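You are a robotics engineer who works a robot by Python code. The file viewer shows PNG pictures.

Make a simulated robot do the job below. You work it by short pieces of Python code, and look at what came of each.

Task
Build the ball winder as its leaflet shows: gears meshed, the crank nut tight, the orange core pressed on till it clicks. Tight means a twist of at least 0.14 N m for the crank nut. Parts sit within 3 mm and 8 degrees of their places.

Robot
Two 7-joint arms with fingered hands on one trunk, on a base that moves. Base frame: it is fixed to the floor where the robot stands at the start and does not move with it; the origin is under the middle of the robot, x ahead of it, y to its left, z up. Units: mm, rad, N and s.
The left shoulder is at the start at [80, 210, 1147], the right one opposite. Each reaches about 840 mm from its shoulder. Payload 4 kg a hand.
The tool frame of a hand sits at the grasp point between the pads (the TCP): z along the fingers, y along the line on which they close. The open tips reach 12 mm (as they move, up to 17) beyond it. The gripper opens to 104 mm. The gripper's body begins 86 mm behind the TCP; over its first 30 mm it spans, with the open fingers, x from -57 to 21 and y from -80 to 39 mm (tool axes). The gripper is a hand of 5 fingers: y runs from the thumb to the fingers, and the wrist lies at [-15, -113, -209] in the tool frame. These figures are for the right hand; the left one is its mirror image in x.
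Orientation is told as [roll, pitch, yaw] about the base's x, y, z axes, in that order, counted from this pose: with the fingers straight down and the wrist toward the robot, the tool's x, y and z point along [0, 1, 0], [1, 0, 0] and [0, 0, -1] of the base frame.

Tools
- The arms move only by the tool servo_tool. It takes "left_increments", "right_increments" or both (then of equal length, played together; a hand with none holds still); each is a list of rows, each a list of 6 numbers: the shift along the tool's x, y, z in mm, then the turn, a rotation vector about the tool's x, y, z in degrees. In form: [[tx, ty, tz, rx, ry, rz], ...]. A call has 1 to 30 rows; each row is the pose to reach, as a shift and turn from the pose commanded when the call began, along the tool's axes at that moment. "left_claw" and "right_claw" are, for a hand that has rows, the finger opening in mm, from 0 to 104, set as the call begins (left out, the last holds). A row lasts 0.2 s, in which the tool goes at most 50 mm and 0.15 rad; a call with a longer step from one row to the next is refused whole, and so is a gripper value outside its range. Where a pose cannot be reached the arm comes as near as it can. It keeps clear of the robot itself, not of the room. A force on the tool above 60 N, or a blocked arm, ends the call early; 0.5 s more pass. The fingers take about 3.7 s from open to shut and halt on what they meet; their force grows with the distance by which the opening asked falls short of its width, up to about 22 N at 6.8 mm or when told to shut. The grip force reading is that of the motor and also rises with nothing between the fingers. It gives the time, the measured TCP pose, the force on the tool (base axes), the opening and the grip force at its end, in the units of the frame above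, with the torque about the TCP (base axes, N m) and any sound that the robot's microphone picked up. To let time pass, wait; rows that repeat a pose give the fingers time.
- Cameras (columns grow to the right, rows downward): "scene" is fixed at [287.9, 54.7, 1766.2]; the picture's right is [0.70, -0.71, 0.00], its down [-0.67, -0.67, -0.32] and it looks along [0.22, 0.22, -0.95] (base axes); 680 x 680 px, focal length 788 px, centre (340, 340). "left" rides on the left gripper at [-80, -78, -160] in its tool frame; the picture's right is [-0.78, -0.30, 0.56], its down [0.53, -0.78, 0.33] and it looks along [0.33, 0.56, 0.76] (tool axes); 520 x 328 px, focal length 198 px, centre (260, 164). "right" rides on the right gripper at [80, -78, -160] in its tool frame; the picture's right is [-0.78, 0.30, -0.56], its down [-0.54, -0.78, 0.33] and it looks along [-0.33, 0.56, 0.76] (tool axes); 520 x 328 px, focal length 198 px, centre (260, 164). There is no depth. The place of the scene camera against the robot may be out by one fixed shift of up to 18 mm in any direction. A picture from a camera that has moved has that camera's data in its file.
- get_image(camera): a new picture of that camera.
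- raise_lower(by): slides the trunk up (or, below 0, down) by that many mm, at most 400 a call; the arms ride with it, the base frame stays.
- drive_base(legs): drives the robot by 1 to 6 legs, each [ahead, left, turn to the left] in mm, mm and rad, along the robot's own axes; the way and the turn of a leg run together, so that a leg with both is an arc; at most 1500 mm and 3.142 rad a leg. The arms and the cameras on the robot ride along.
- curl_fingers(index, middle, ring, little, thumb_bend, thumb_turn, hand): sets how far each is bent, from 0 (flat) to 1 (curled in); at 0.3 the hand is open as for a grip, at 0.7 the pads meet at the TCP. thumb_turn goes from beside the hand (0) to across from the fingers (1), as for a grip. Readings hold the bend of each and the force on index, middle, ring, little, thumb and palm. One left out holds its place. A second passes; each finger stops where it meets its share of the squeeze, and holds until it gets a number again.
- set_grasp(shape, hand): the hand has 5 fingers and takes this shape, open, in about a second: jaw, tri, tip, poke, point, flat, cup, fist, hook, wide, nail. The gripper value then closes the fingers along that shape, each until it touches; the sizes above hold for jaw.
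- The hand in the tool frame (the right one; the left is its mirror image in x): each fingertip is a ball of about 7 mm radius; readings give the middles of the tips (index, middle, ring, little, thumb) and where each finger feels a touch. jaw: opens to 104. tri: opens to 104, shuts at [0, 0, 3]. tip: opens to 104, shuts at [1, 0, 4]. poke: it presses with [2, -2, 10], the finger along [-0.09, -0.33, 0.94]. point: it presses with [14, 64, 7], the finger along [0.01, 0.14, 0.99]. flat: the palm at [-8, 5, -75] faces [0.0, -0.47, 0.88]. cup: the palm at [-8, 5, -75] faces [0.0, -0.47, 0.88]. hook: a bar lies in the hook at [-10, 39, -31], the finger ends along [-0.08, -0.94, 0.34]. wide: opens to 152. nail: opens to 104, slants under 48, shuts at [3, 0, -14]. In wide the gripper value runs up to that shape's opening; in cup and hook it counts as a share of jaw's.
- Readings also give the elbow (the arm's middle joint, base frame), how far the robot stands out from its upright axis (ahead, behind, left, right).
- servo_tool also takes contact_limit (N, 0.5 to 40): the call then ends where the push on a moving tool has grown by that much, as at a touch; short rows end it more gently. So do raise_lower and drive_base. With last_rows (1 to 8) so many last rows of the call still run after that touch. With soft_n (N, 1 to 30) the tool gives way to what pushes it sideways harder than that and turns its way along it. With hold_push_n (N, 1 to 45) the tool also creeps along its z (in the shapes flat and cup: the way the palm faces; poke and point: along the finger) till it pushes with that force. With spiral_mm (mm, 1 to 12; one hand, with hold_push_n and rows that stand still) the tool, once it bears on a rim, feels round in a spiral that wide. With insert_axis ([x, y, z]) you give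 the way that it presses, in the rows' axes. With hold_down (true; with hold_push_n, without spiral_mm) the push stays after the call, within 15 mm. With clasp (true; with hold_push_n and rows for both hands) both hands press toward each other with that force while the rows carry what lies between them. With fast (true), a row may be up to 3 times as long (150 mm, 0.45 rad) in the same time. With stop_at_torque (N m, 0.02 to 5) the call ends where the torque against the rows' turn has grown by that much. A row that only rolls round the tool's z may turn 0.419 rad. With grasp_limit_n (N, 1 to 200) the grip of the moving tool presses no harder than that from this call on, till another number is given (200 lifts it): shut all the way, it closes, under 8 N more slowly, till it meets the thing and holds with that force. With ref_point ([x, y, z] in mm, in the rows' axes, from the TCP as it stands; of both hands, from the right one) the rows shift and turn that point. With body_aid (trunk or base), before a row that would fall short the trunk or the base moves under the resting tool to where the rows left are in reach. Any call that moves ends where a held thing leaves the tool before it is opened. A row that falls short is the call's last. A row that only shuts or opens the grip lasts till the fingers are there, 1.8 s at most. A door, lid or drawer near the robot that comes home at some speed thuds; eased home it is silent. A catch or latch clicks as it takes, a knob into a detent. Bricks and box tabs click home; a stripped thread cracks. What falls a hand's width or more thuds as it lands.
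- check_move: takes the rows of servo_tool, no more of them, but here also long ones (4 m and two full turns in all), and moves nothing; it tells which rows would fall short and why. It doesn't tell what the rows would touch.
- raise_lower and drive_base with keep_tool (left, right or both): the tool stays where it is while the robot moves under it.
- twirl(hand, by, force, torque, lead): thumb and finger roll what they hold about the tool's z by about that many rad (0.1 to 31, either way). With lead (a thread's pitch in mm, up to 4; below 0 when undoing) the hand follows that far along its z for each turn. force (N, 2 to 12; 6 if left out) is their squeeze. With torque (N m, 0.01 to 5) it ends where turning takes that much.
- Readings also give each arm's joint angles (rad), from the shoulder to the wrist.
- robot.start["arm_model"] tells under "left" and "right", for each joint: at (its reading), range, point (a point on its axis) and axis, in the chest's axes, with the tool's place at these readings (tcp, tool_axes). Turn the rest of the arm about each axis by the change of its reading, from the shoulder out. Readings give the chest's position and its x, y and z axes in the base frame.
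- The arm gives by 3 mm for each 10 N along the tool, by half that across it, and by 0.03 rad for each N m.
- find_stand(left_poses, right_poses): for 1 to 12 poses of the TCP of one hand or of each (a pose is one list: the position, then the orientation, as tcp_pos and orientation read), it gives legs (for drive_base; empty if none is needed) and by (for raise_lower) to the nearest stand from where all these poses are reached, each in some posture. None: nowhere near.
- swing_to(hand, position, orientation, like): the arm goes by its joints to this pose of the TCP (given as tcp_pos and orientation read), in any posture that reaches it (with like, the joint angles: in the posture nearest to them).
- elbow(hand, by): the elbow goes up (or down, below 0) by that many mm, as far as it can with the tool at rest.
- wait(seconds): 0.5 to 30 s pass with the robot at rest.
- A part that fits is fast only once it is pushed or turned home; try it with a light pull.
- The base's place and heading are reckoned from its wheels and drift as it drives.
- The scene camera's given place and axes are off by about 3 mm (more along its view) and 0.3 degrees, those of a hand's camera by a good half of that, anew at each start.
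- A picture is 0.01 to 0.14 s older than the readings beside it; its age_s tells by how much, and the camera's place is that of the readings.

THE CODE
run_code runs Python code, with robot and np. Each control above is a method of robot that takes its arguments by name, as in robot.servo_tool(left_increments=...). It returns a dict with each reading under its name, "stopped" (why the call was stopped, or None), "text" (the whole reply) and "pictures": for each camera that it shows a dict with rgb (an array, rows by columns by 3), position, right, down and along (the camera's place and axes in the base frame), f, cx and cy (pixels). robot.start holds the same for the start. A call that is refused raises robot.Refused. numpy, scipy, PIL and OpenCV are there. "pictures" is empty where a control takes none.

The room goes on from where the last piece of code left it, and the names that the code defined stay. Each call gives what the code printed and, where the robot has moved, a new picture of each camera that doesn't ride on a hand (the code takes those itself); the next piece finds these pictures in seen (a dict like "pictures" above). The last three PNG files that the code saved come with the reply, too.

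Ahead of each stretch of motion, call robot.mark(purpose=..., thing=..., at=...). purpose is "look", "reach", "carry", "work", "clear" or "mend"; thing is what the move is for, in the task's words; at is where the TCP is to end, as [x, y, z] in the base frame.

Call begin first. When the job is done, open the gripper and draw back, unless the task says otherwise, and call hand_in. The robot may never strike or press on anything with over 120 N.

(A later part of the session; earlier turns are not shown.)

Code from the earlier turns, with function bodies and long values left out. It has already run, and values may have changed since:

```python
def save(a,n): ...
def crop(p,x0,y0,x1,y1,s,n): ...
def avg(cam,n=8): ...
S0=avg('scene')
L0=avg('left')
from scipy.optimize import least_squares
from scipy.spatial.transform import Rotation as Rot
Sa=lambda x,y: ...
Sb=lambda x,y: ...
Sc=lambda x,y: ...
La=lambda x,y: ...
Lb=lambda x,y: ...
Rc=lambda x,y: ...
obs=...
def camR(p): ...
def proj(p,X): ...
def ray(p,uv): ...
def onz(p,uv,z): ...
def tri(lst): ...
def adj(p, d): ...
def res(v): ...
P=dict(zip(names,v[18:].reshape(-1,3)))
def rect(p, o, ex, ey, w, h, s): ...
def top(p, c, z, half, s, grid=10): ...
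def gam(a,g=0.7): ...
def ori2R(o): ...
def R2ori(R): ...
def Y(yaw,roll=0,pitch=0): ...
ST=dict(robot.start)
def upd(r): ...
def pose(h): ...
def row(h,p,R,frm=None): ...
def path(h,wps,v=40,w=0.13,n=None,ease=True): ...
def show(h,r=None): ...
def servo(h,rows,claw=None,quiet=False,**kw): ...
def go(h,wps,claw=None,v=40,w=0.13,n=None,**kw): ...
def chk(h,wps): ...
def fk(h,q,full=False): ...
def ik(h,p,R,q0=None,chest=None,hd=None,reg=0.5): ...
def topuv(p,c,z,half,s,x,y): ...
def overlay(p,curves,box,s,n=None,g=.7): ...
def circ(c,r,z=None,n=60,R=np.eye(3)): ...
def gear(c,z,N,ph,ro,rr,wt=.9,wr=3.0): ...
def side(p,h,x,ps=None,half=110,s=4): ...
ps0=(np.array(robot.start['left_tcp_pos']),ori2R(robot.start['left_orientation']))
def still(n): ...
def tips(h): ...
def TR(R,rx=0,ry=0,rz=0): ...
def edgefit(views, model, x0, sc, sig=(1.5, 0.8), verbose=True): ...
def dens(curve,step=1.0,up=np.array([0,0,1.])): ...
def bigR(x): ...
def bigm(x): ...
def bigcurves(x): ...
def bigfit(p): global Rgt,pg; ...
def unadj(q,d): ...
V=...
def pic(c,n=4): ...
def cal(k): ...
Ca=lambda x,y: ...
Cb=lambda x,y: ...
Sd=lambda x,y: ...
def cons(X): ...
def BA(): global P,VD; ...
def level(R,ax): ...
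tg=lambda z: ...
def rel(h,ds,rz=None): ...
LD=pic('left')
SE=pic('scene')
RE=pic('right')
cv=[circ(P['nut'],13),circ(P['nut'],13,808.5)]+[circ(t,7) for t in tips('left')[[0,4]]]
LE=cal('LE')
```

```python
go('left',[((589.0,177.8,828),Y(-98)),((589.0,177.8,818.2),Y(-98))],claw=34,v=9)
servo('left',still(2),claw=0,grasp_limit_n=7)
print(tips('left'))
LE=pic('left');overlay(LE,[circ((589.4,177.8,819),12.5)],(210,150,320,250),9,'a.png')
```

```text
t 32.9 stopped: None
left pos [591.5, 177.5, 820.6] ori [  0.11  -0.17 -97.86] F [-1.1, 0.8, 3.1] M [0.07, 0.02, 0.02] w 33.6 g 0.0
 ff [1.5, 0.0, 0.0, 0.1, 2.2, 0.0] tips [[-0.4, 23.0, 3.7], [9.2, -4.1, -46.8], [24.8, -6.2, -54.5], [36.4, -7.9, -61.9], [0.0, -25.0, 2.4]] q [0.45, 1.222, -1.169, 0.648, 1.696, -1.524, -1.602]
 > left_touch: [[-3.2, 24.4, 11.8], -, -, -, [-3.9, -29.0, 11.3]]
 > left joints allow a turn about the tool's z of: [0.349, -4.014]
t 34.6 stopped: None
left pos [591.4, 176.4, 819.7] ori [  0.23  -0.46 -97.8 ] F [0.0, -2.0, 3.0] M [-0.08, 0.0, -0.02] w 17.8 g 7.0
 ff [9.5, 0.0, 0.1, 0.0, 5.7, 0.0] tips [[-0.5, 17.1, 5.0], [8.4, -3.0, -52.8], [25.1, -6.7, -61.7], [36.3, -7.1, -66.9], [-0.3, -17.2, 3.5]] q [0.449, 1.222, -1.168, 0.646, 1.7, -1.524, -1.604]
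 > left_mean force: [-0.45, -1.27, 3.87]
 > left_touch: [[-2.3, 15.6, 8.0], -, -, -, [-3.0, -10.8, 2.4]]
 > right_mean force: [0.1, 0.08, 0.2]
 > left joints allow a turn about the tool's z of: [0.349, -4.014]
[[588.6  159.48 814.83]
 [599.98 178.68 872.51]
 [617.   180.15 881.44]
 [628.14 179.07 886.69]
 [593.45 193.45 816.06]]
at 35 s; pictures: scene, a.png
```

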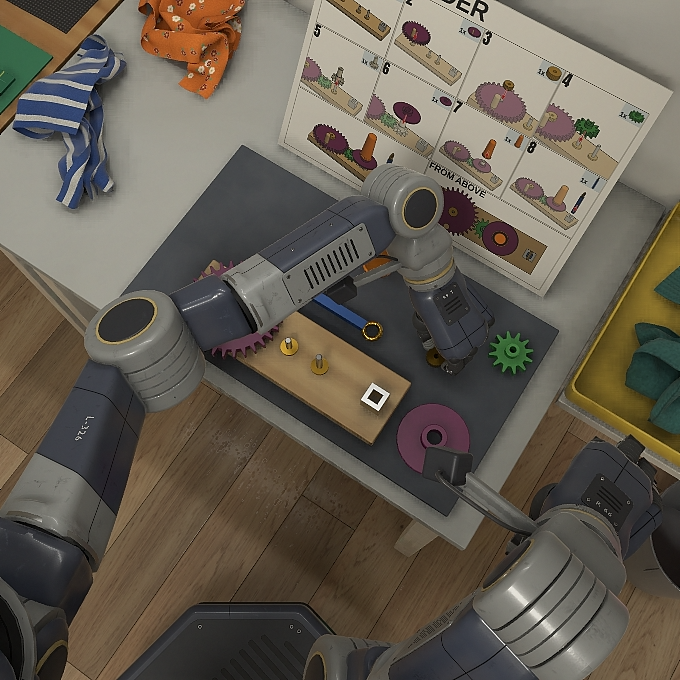

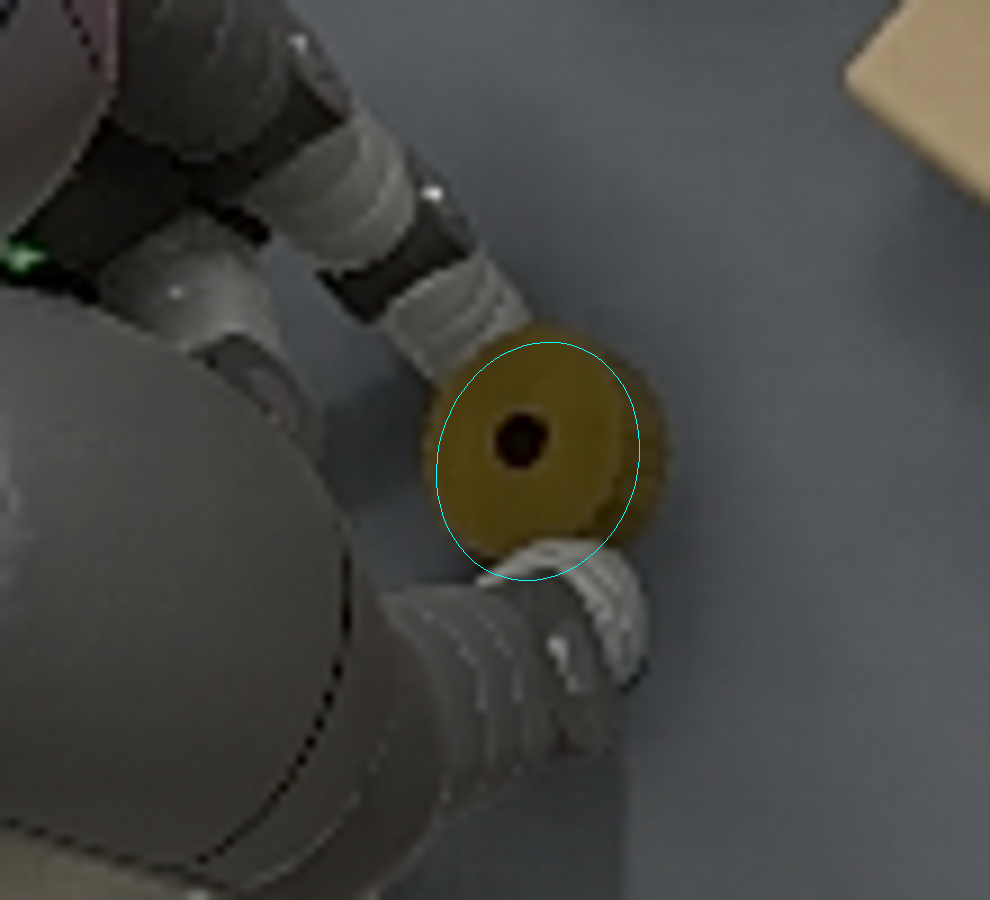

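```python
PIN1=np.array([447.1,394.1])
CMD={'left':(np.array([590.9,177.6,818.6]),Y(-97.9)),'right':pose('right')}
def row(h,p,R,frm=None):
    p0,R0_=frm or CMD[h]
    return list(map(float,np.r_[R0_.T@(np.asarray(p,float)-p0),np.degrees(Rot.from_matrix(R0_.T@R).as_rotvec())]))
_path=path
def path(h,wps,v=40,w=0.13,n=None,ease=True):
    global pose
    sv=pose;pose=lambda hh:CMD[hh]
    try: return _path(h,wps,v,w,n,ease)
    finally: pose=sv
def servo(h,rows,claw=None,quiet=False,**kw):
    a={h+'_increments':rows}
    if claw is not None: a[h+'_claw']=claw
    r=upd(robot.servo_tool(**a,**kw))
    p0,R=CMD[h];c=(p0+R@np.array(rows[-1][:3]),R@Rot.from_rotvec(np.radians(rows[-1][3:])).as_matrix())
    CMD[h]=pose(h) if (r['stopped'] or any(k in kw for k in('hold_push_n','soft_n','ref_point'))) else c
    if not quiet: show(h,r);print(' meas-cmd',pose(h)[0]-CMD[h][0])
    return r
robot.mark(purpose='carry',thing='crank nut',at=[448,394,870])
go('left',[((588,182,850),Y(-98)),((545,285,897),Y(-94)),((450,392,895),Y(-90)),((448,394.5,877),Y(-90))],v=30)
LF=pic('left');SF=pic('scene');p0,R=pose('left')
cv=[circ(p0,12.5,p0[2]-1),circ(PIN1,3,859.3),circ(PIN1,4,847)]
overlay(LF,cv,(210,150,320,250),9,'a.png');overlay(SF,cv,(195,265,275,345),11,'b.png')
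```

```text
t 37.4 stopped: None
left pos [447.9, 397.5, 875.3] ori [  0.06  -0.34 -90.36] F [1.0, 0.4, -0.3] M [0.01, 0.02, 0.01] w 16.9 g 3.0
 ff [3.4, 0.0, 0.1, 0.1, 3.3, 0.1] tips [[-0.5, 17.1, 5.0], [8.7, -4.4, -54.2], [24.9, -6.2, -61.7], [37.4, -6.1, -68.2], [0.3, -18.2, 3.3]] q [1.183, 1.196, -1.185, 1.114, 1.719, -1.806, -1.63]
 > left_touch: [[1.0, 12.2, 5.1], -, -, -, [-1.7, -12.1, 3.0]]
 > left joints allow a turn about the tool's z of: [1.571, -4.189]
 meas-cmd [-0.1  3.  -1.7]
at 37 s; pictures: scene, a.png, b.png
```

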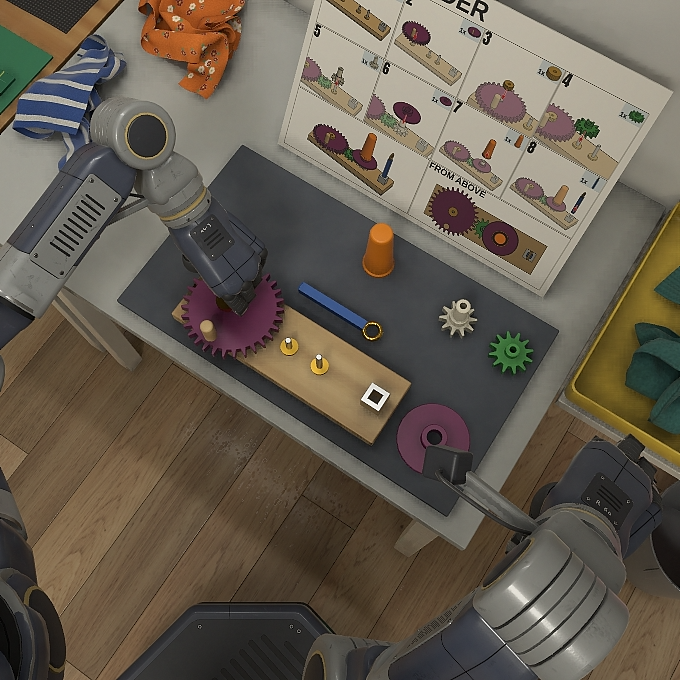

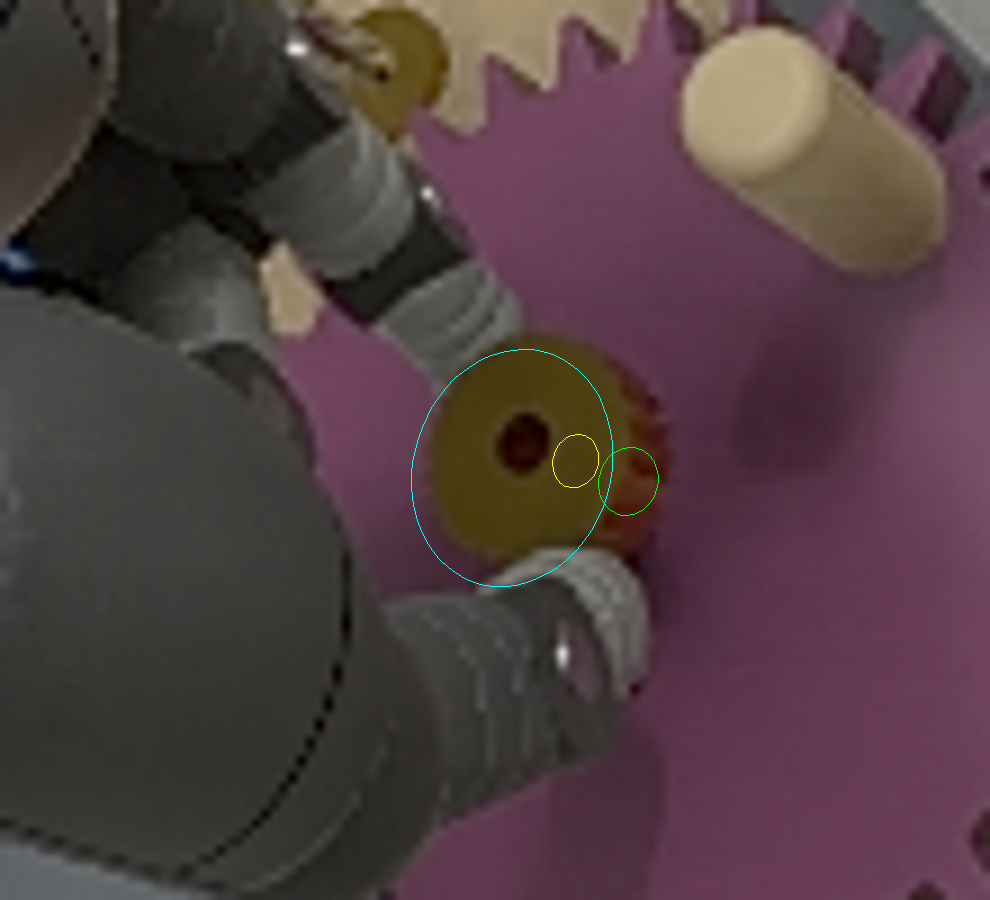

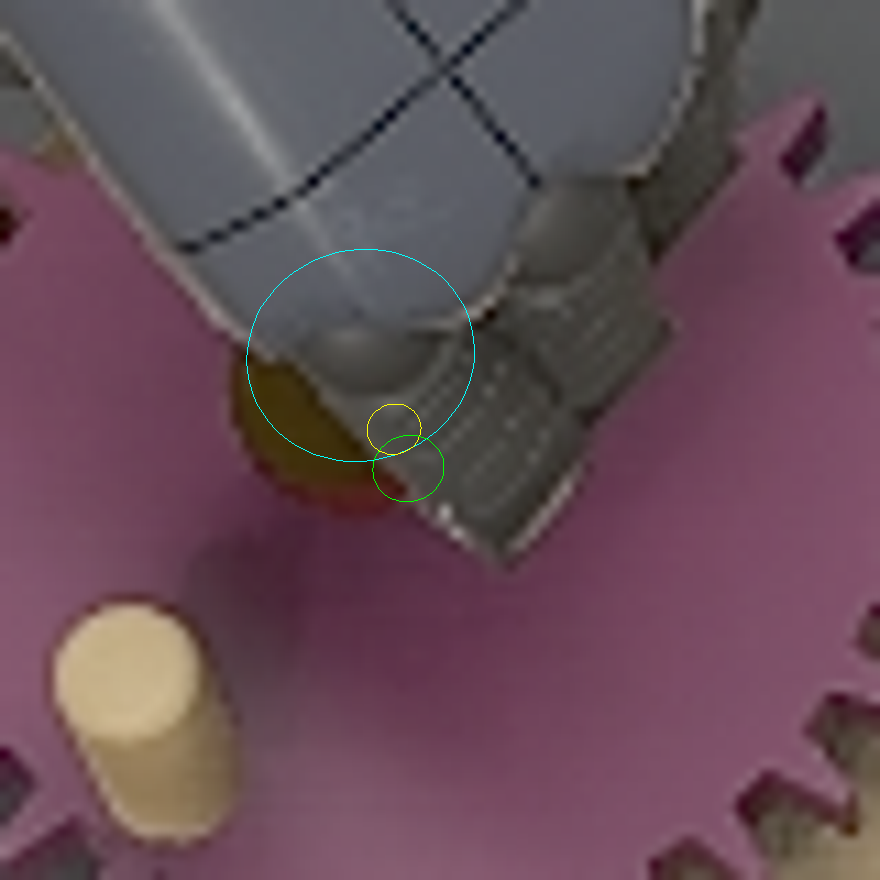

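```python
def cfit(items,x0,prior=None):
    # items: (pic, list of uv, radius, dz); pose x=[x,y,z,rx,ry]
    def f(x):
        R=Rot.from_euler('xy',x[3:5],degrees=True).as_matrix();r=[]
        for p,uvs,rad,dz in items:
            c=x[:3]+R[:,2]*dz
            for uv in uvs:
                d=ray(p,uv);q=p['position']+d*((c-p['position'])@R[:,2])/(d@R[:,2])-c
                if rad==0: r+=list((R.T@q)[:2]*2)
                else: r.append(np.linalg.norm(q)-rad)
        r=list(np.array(r)/.3)
        if prior is not None: r+=list((x-np.array(x0))/np.array(prior))
        return np.array(r)
    s=least_squares(f,x0);print('cfit',s.x,'rms',np.sqrt(np.mean(s.fun**2)).round(2),'sd',np.sqrt(np.diag(np.linalg.inv(s.jac.T@s.jac))));return s.x
def Z(box,s,pts): return [(box[0]+x/s,box[1]+y/s) for x,y in pts]
def rings(x,lst):
    R=Rot.from_euler('xy',x[3:5],degrees=True).as_matrix();return [circ(x[:3]+R[:,2]*dz,r,R=R) for r,dz in lst]
b=(210,150)
x=cfit([(LF,Z(b,9,[(524,444)]),0,0),(LF,Z(b,9,[(426,460),(445,385),(490,345),(530,332),(445,525),(485,560)]),12.5,0),(LF,Z(b,9,[(668,450),(655,392),(620,355),(655,520)]),12.5,-10),
 (SF,Z((195,265),11,[(231,390),(240,350),(250,440),(300,478),(350,486)]),12.5,0),(SF,Z((195,265),11,[(350,516),(300,505)]),12.5,-10)],np.r_[p0-[2,1,1],0,0],[5,5,1,4,4])
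print(R.T@(x[:3]-p0))
def enh(p,box):
    q=dict(p);a=p['rgb'].astype(float);m=np.percentile(a[box[1]:box[3],box[0]:box[2]],97);q['rgb']=np.clip(a*230/m,0,255).astype(np.uint8);return q
LF=pic('left',12);bx=(245,175,300,230)
a=overlay(enh(LF,bx),rings(x,[(12.5,0),(3,0),(12.5,-10)]),bx,12,g=1);b_=overlay(enh(LE,bx),[],bx,12,g=1)
save(np.hstack([a,b_]),'a.png')
xg=edgefit([LF,SF],lambda y:bigm(np.r_[y,0,0]),[447,394,847,-167],[1,1,1,1])
xg=edgefit([LF],lambda y:bigm(np.r_[y[:2],846.8,y[2],0,0]),[447,394,-167],[1,1,1])
overlay(LF,bigcurves(np.r_[xg[:2],846.8,xg[2],0,0]),(200,120,360,300),6,'b.png')
```

```text
cfit [445.11 396.46 874.66  -0.56  -1.23] rms 0.9 sd [0.13 0.13 0.23 1.43 1.17]
[-2.79  1.06  0.64]
fit [ 447.81  393.46  847.25 -167.25] -1.236
fit [ 448.22  394.05 -166.59] -0.597
at 37 s; pictures: a.png, b.png
```

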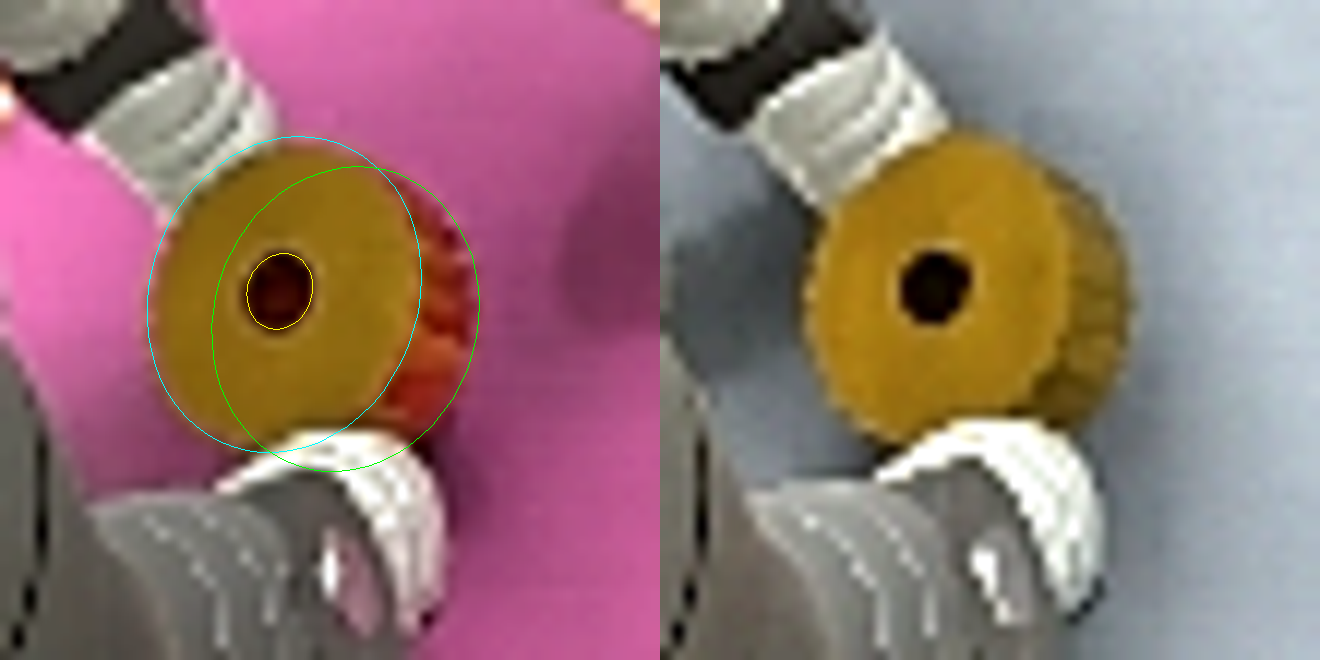

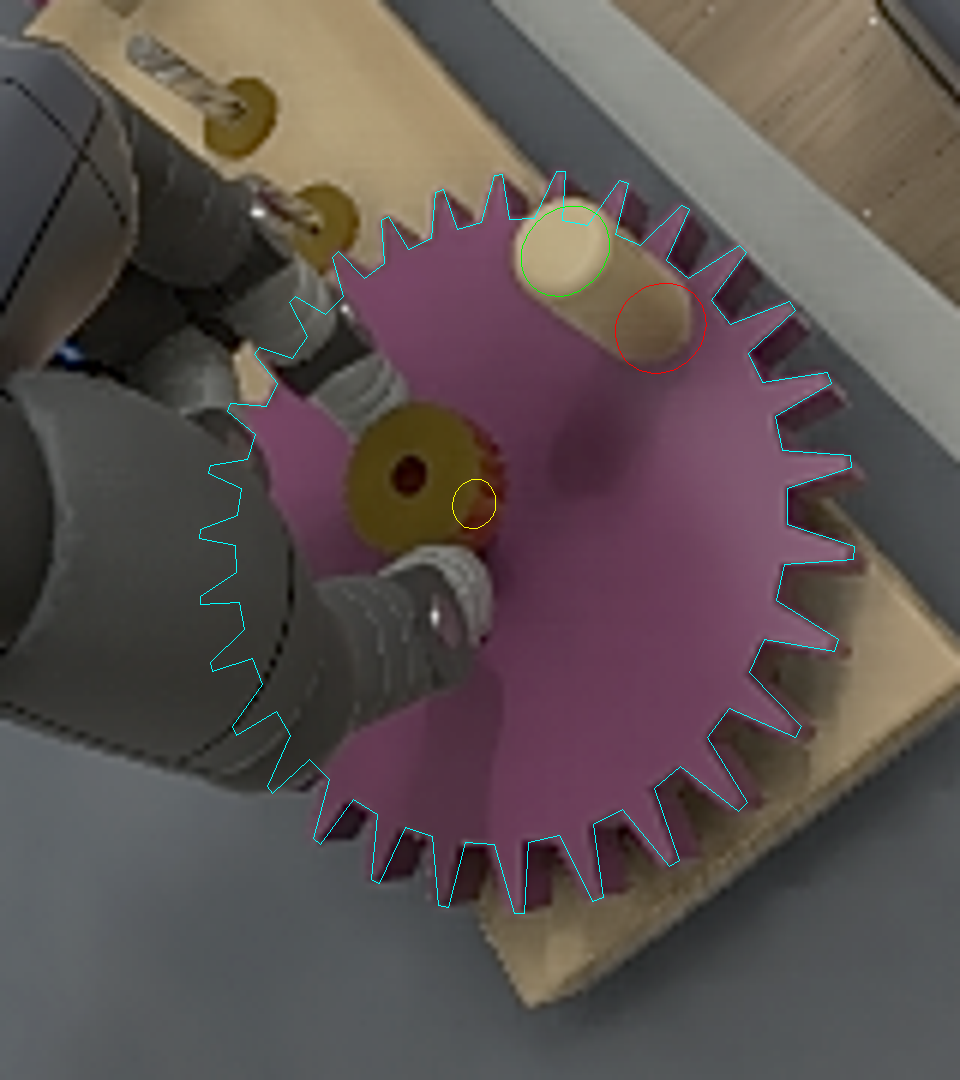

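```python
pn=R.T@(x[:3]-p0);PIN1=np.array([447.9,393.8])
servo('left',rel('left',[(1.5,-1.5,-1),(2.7,-2.6,-2.2),(2.7,-2.6,-3.2)]))
p0,R=pose('left');print(p0+R@pn)
LF=pic('left',8);SF=pic('scene');x=np.r_[p0+R@pn,0,0]
overlay(enh(LF,bx),rings(x,[(12.5,0),(3,0),(12.5,-10)]),bx,12,'a.png',g=1)
xg=edgefit([LF],lambda y:bigm(np.r_[y[:2],846.8,y[2],0,0]),[448,394,-167],[1,1,1])
```

```text
t 38.4 stopped: None
left pos [450.3, 393.8, 871.8] ori [  0.06  -0.34 -90.36] F [0.4, 1.2, -0.1] M [0.02, -0.01, 0.0] w 16.9 g 3.0
 ff [3.4, 0.1, 0.1, 0.0, 3.4, 0.1] tips [[-0.5, 17.1, 5.0], [8.7, -4.4, -54.2], [24.9, -6.2, -61.7], [37.4, -6.1, -68.2], [0.3, -18.2, 3.3]] q [1.173, 1.19, -1.185, 1.108, 1.712, -1.799, -1.63]
 > left_touch: [[-0.4, 11.4, 5.2], -, -, -, [-2.1, -12.1, 3.5]]
 > left joints allow a turn about the tool's z of: [1.571, -4.189]
 meas-cmd [-0.41  1.86 -1.98]
[447.51 392.76 871.16]
fit [ 449.45  393.97 -166.73] -0.633
at 38 s; pictures: scene, a.png
```

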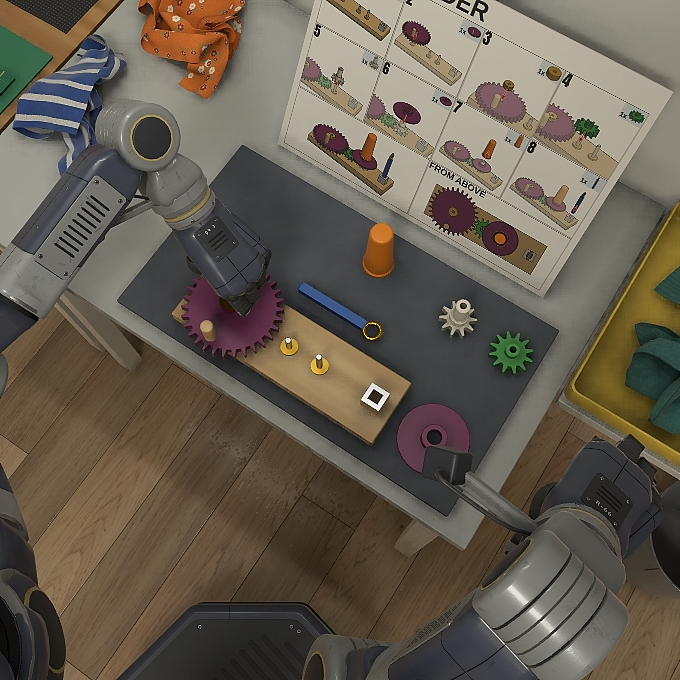

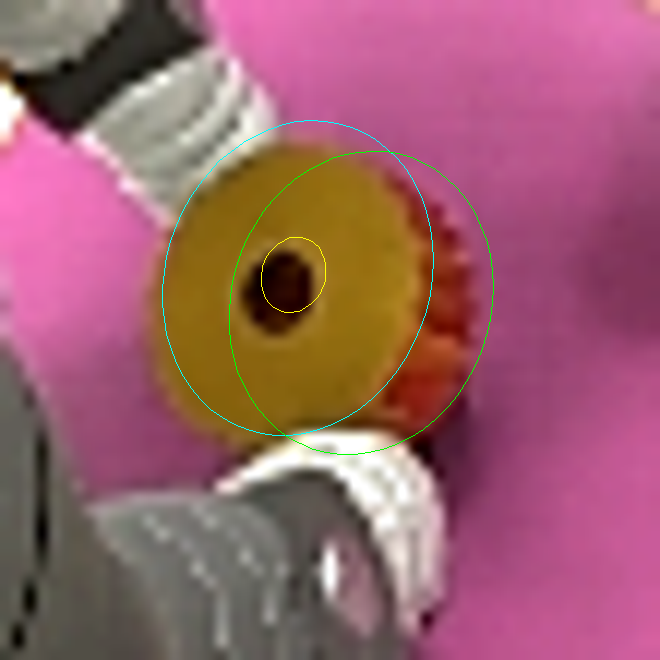

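```python
def camtool(p,ps): return ps[1].T@(p['raw']['position']-ps[0]), np.degrees(Rot.from_matrix(camR(p['raw'])@ps[1]).as_rotvec())
print(camtool(LF,pose('left')),camtool({'raw':L0},ps0),camtool(LE,(np.array([591.4,176.4,819.7]),ori2R(np.radians([.23,-.46,-97.8])))))
uvn=(210+524/9,150+444/9)
print(onz(LF,uvn,871.2))
r=robot.check_move(left_increments=[[0,0,0,0,0,0]]);print(r['text'],tips('left'))
r=robot.get_image(camera='left');print(r['text'],r['taken'],r['pictures']['left']['position'],LF['raw']['position'])
xs=edgefit([SF],lambda y:bigm(np.r_[y[:2],846.8,y[2],0,0]),[448,394,-167],[1,1,1])
overlay(SF,[circ(xs,12.5,871.2),circ(xs,12.5,861.2)],(205,275,265,335),14,'b.png',g=.5)
```

```text
(array([ -78.13,  -78.36, -160.35]), array([ 38.5 ,  38.51, 143.66])) (array([ -80.3 ,  -75.8 , -160.41]), array([ 38.72,  38.6 , 143.62])) (array([ -78.96,  -78.05, -160.25]), array([ 38.61,  38.53, 143.58]))
[449.21 393.4  871.2 ]
every row is in reach
left fingertips at the last pose, as now bent (base frame): [[450.0, 376.0, 868.0], [458.0, 398.0, 926.0], [475.0, 400.0, 934.0], [487.0, 400.0, 941.0], [450.0, 412.0, 869.0]] [[449.7  376.67 866.9 ]
 [458.97 398.47 925.98]
 [475.18 400.22 933.49]
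 [487.67 400.08 940.  ]
 [450.72 411.98 868.39]]
taken  [ 372.5  473.6 1031.6] [ 372.5  473.6 1031.6]
fit [ 447.04  394.05 -166.66] -0.68
at 38 s; pictures: scene, b.png
```

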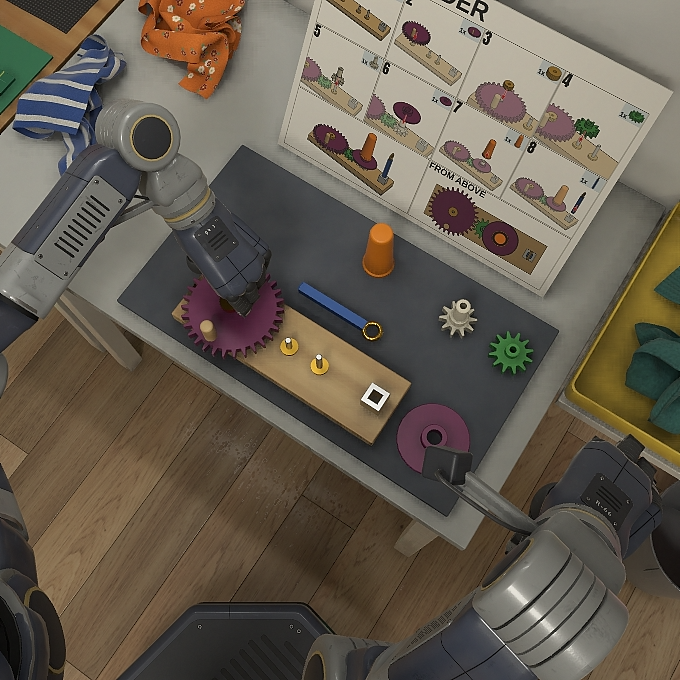

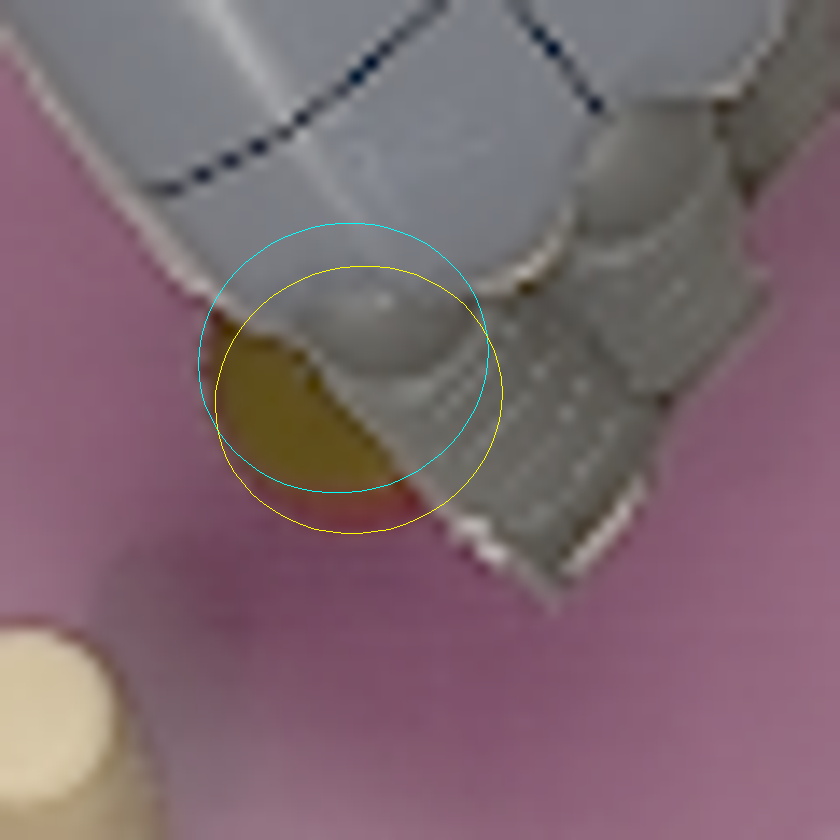

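```python
servo('left',rel('left',[(0,.5,-z) for z in (.7,1.5,2.3,3,3.7,4.4,5.1,5.8)]),contact_limit=2)
def nutlook(zg=None):
    global LF,SF,xg
    LF=pic('left',8);SF=pic('scene');p0,R=pose('left')
    xg=edgefit([LF],lambda y:bigm(np.r_[y[:2],846.8,y[2],0,0]),xg,[1,1,1])
    z=p0[2]-.6 if zg is None else zg
    b2=(235,165,320,240)
    overlay(enh(LF,b2),[circ(xg,12.5,z),circ(xg,3,z),circ(xg,12.5,z-10)],b2,11,'a.png',g=.8)
nutlook()
```

```text
t 40.7 stopped: None
left pos [450.7, 394.1, 866.5] ori [  0.06  -0.34 -90.36] F [0.9, -0.2, -2.6] M [-0.01, -0.03, 0.01] w 18.1 g 2.9
 ff [3.3, 0.0, 0.1, 0.0, 3.3, 0.0] tips [[-0.5, 17.1, 5.0], [8.7, -4.4, -54.2], [25.8, -6.4, -61.4], [36.4, -6.9, -67.2], [0.3, -18.2, 3.3]] q [1.173, 1.18, -1.19, 1.103, 1.703, -1.791, -1.641]
 > left_touch: [[0.4, 12.0, 5.5], -, -, -, [-2.4, -11.7, 2.4]]
 > left joints allow a turn about the tool's z of: [1.571, -4.189]
 meas-cmd [-0.    1.63 -1.48]
fit [ 449.67  392.28 -167.31] -0.585
at 41 s; pictures: scene, a.png
```

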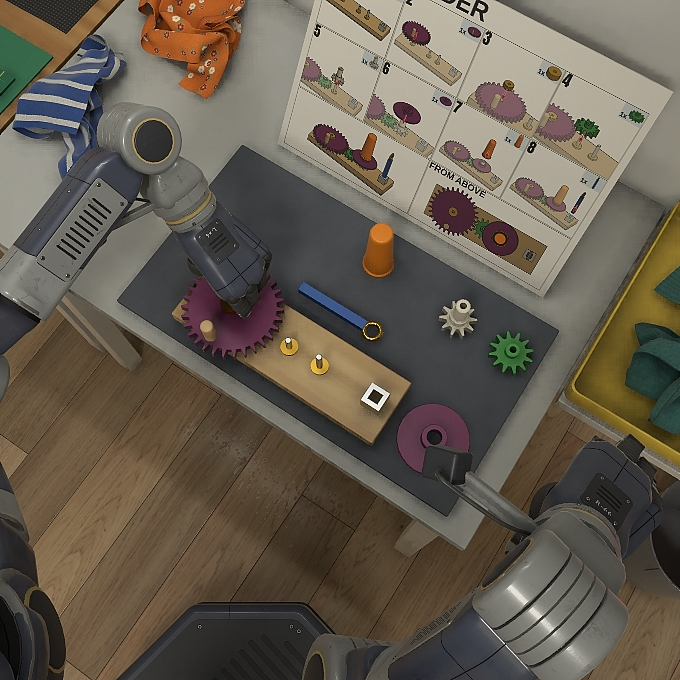

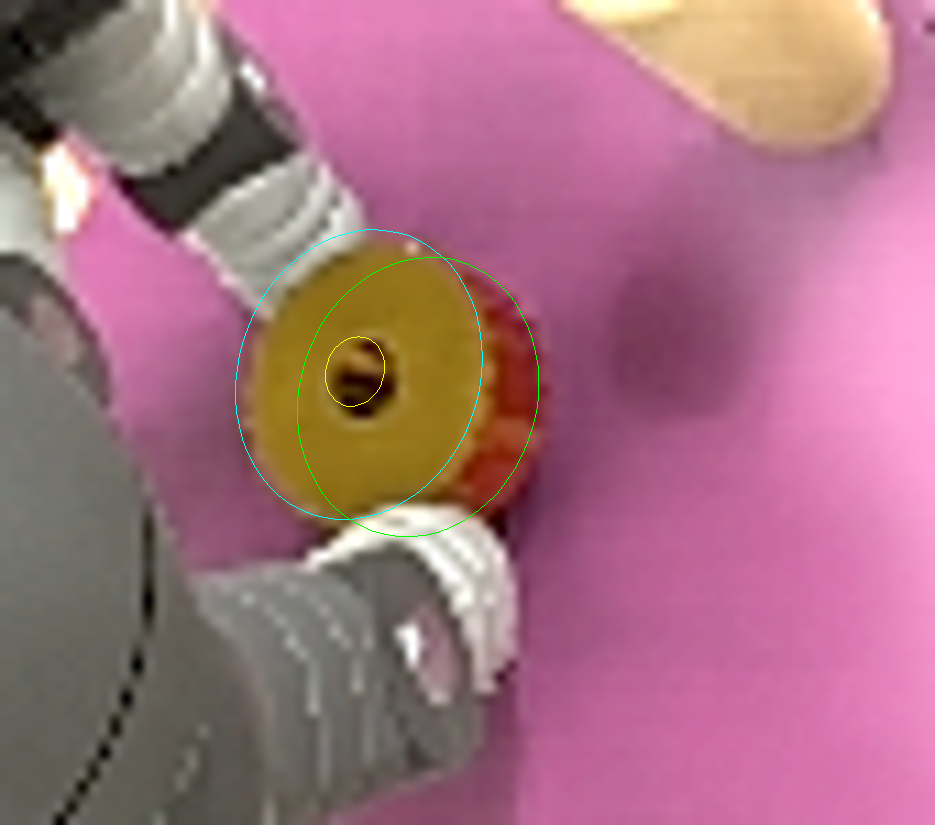

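```python
servo('left',rel('left',[(0,0,-z) for z in (.6,1.2,1.8,2.4,3,3.6)]),contact_limit=3)
nutlook()
```

```text
t 42.7 stopped: stopped in row 6 (left hand): the force on the tool changed by as much as was asked; the commanded pose now lies on the row's line, as far along as the tool got
left pos [450.9, 394.2, 864.3] ori [  0.06  -0.34 -90.36] F [-0.1, -0.1, 0.6] M [-0.03, 0.0, -0.01] w 20.2 g 3.6
 ff [5.1, 0.0, 0.1, 0.1, 4.2, 0.0] tips [[-0.2, 16.8, 4.3], [9.0, -2.8, -54.9], [24.9, -6.5, -61.9], [37.1, -5.6, -67.7], [0.2, -16.8, 1.7]] q [1.169, 1.178, -1.189, 1.096, 1.7, -1.791, -1.646]
 > left_touch: [[-0.2, 12.7, 4.1], -, -, -, [-2.1, -12.0, 2.0]]
 > left joints allow a turn about the tool's z of: [1.571, -4.189]
 > stopped in row 6 (left hand): the force on the tool changed by as much as was asked; the commanded pose now lies on the row's line, as far along as the tool got
 meas-cmd [0. 0. 0.]
fit [ 448.47  392.97 -167.18] -0.588
at 43 s; pictures: scene, a.png
```

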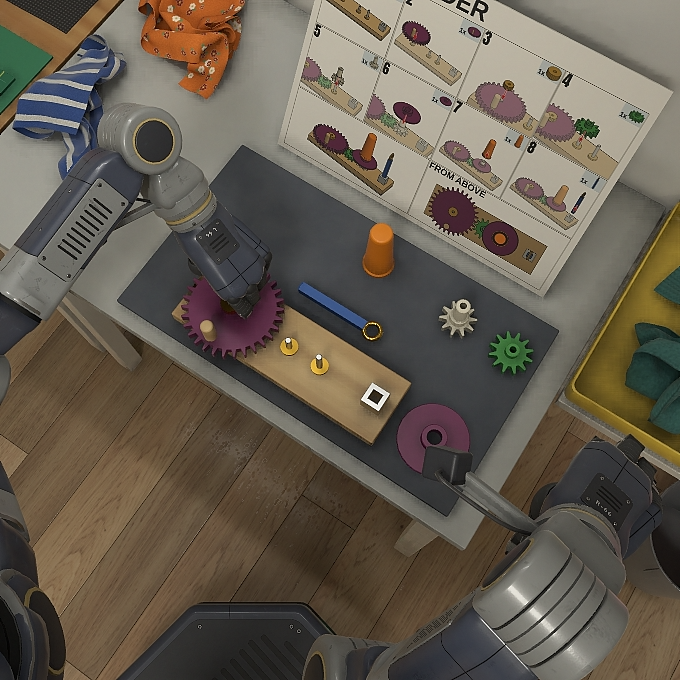

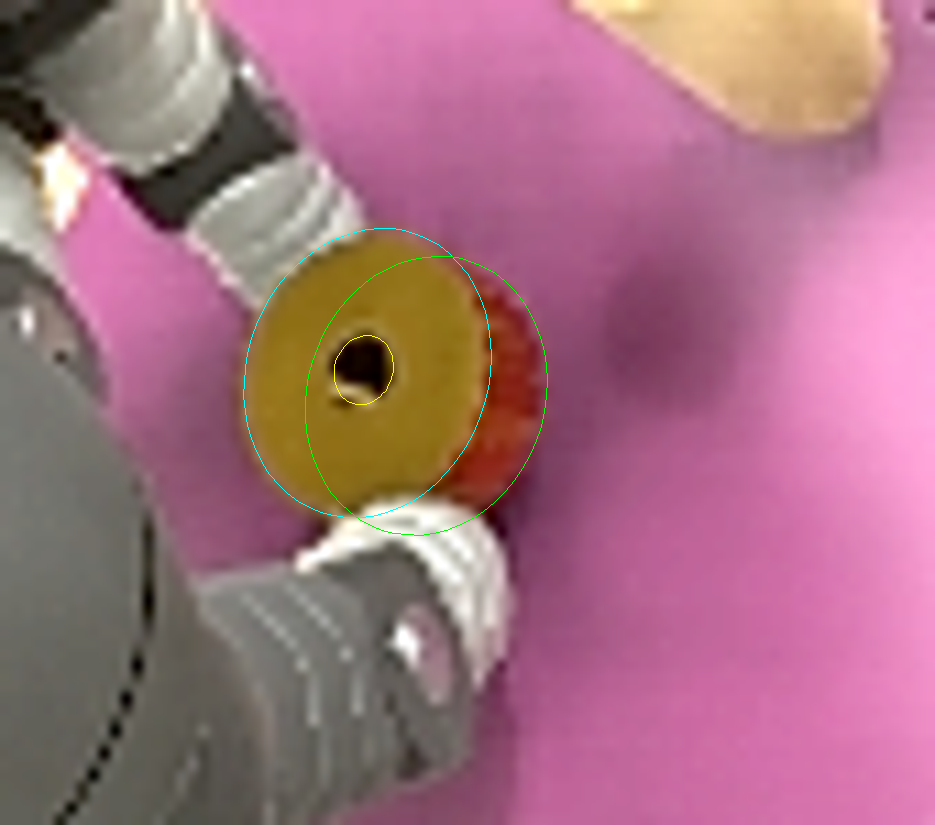

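```python
robot.mark(purpose='work',thing='crank nut',at=[450,394,859])
r=upd(robot.twirl(hand='left',by=9.4,force=6,torque=0.17,lead=1.25));show('left',r);CMD['left']=pose('left')
nutlook()
```

```text
t 74.8 stopped: None
left pos [450.1, 394.7, 863.0] ori [  0.06  -0.34 -90.36] F [-0.7, -0.2, -0.4] M [0.0, -0.02, 0.02] w 29.9 g 0.1
 ff [0.1, 0.1, 0.1, 0.1, 0.0, 0.0] tips [[-0.7, 22.3, 3.4], [7.7, -2.9, -48.3], [24.8, -7.5, -55.5], [35.8, -7.6, -62.2], [0.5, -21.6, 2.8]] q [1.171, 1.175, -1.19, 1.098, 1.696, -1.789, -1.648]
 > fingers rolled: 9.407
 > strokes: 16
fit [ 447.97  394.3  -167.14] -0.606
at 75 s; pictures: scene, a.png
```

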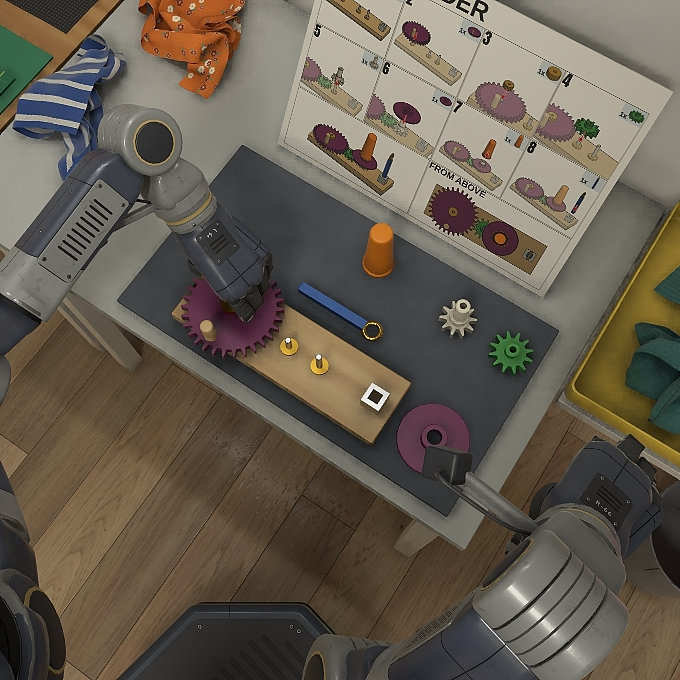

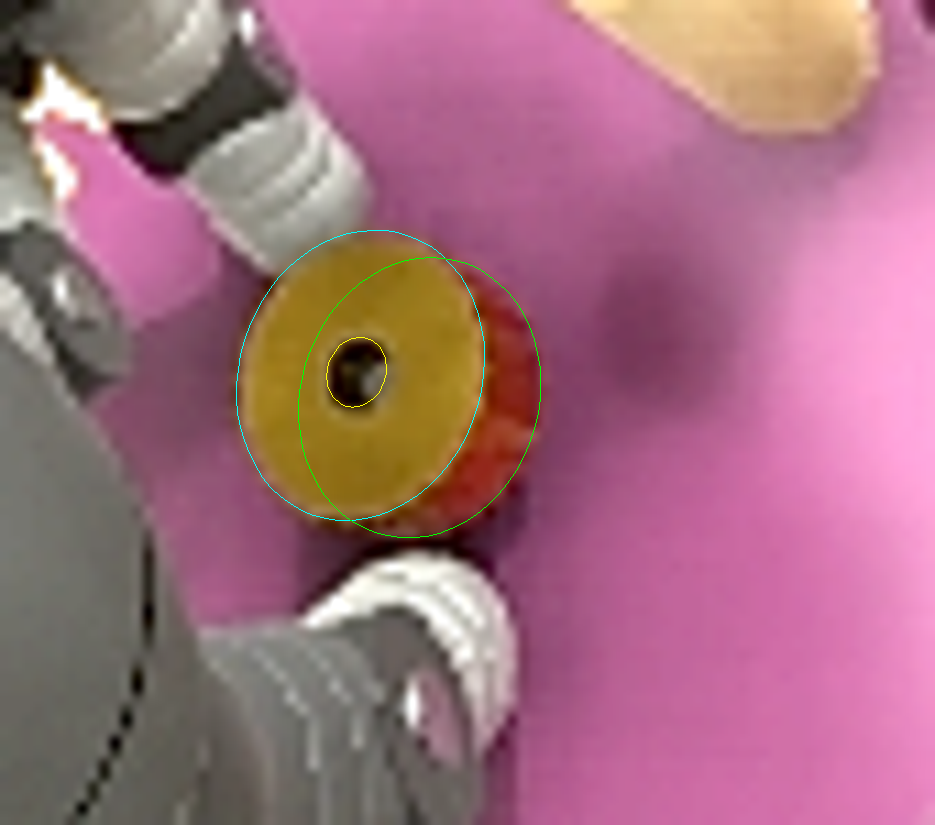

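```python
r=upd(robot.twirl(hand='left',by=17,force=6,torque=0.17,lead=1.15));show('left',r);CMD['left']=pose('left')
nutlook()
```

```text
t 162.4 stopped: it turns too hard, or the strokes slip, at about 0.13 N m
left pos [434.0, 382.6, 859.5] ori [  0.8   -0.57 -23.09] F [-0.1, -0.4, 2.6] M [-0.04, -0.02, -0.02] w 34.1 g 0.1
 ff [0.7, 0.0, 0.1, 0.1, 0.8, 0.0] tips [[0.0, 23.8, 4.1], [8.2, -2.9, -48.0], [24.8, -7.5, -55.5], [36.0, -7.7, -62.7], [-0.4, -25.2, 2.8]] q [1.649, 1.052, -1.447, 1.772, 1.306, -1.157, -0.396]
 > left_mean force: [-0.27, -0.6, 1.2]
 > left_touch: [[-2.9, 26.1, 11.9], -, -, -, [-2.6, -28.3, 11.5]]
 > right_mean force: [-0.11, 0.01, -0.08]
 > fingers rolled: 14.137
 > strokes: 22
fit [ 443.25  395.31 -154.28] -0.518
at 162 s; pictures: scene, a.png
```

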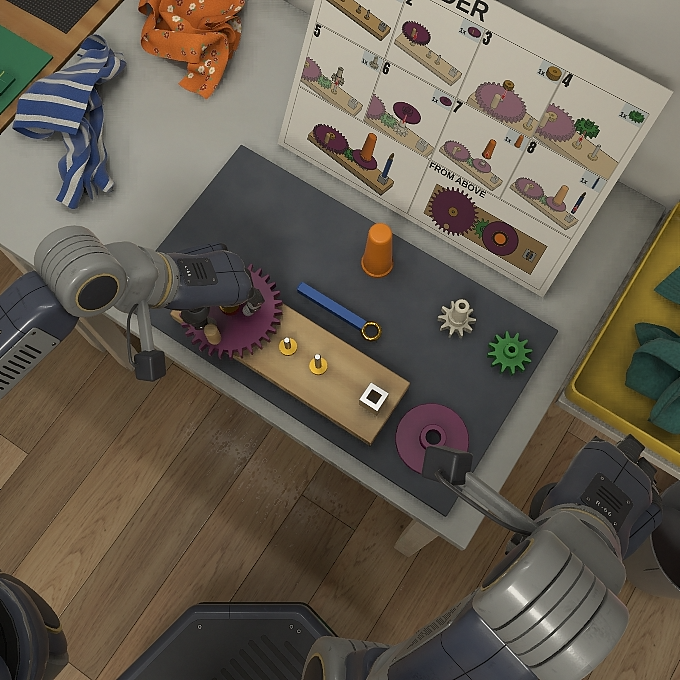

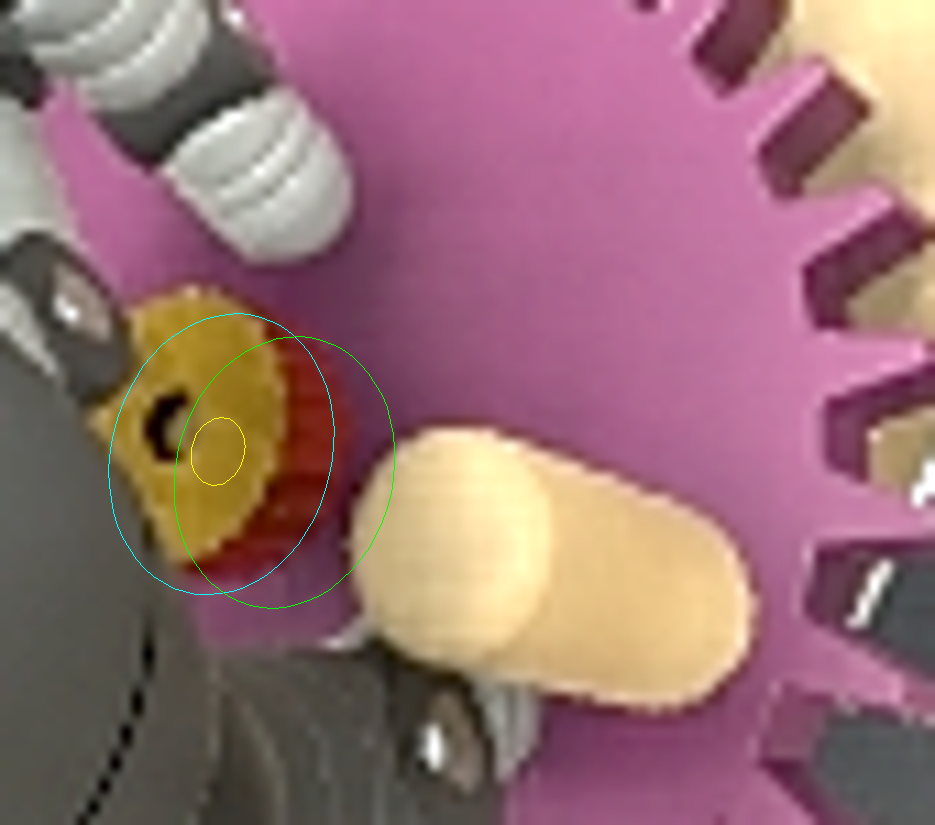

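```python
print(r['text'])
d=np.clip(128+2*(SF['rgb'].astype(int)-S0['rgb']),0,255).astype(np.uint8);crop(d,0,0,680,600,2,'a.png')
crop(gam(LF['rgb']),150,60,450,328,4,'b.png')
crop(gam(SF['rgb']),160,250,340,390,6,'c.png')
```

```text
t: 162.4
left_tcp_pos: [434.0, 382.6, 859.5]
left_orientation: [0.014, -0.01, -0.403]
left_force: [-0.1, -0.4, 2.6]
left_mean force: [-0.27, -0.6, 1.2]
left_moment: [-0.04, -0.02, -0.02]
left_width: 34.1
left_grasp_force: 0.1
left_shape: tip
left_bend: [0.56, 0.93, 0.95, 0.96, 0.57, 1.0]
left_finger forces: [0.7, 0.0, 0.1, 0.1, 0.8, 0.0]
left_fingertips: [[0.0, 23.8, 4.1], [8.2, -2.9, -48.0], [24.8, -7.5, -55.5], [36.0, -7.7, -62.7], [-0.4, -25.2, 2.8]]
left_touch: [[-2.9, 26.1, 11.9], -, -, -, [-2.6, -28.3, 11.5]]
left_joint angles: [1.649, 1.052, -1.447, 1.772, 1.306, -1.157, -0.396]
left_elbow: [39.0, 465.9, 996.8]
right_tcp_pos: [493.1, -20.1, 1061.2]
right_orientation: [0.0, 0.001, 0.0]
right_force: [0.0, 0.8, -0.4]
right_mean force: [-0.11, 0.01, -0.08]
right_moment: [-0.01, 0.01, 0.0]
right_width: 103.7
right_grasp_force: 0.0
right_shape: jaw
right_bend: [0.3, 0.3, 0.3, 0.3, 0.3, 0.97]
right_finger forces: [0.0, 0.0, 0.0, 0.0, 0.1, 0.0]
right_fingertips: [[6.2, 58.0, 3.1], [-11.4, 58.8, 3.5], [-28.0, 59.2, -0.3], [-43.2, 56.3, -19.0], [0.3, -58.9, 2.1]]
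right_joint angles: [-0.826, 1.107, 0.377, 1.707, -0.735, -2.009, -0.038]
right_elbow: [253.7, -12.8, 999.0]
trunk travel left (down, up): [-525.0, 315.0]
robot x, y, heading: [-1.0, 2.0, 0.001]
stands out: [569.0, 270.0, 535.0, 299.0]
chest position: [1.6, 2.3, 1150.0]
chest axes: [[1.0, 0.0, -0.0019], [0.0, 1.0, -0.0016], [0.0019, 0.0016, 1.0]]
fingers rolled: 14.137
strokes: 22
stopped: it turns too hard, or the strokes slip, at about 0.13 N m
at 162 s; pictures: a.png, b.png, c.png
```

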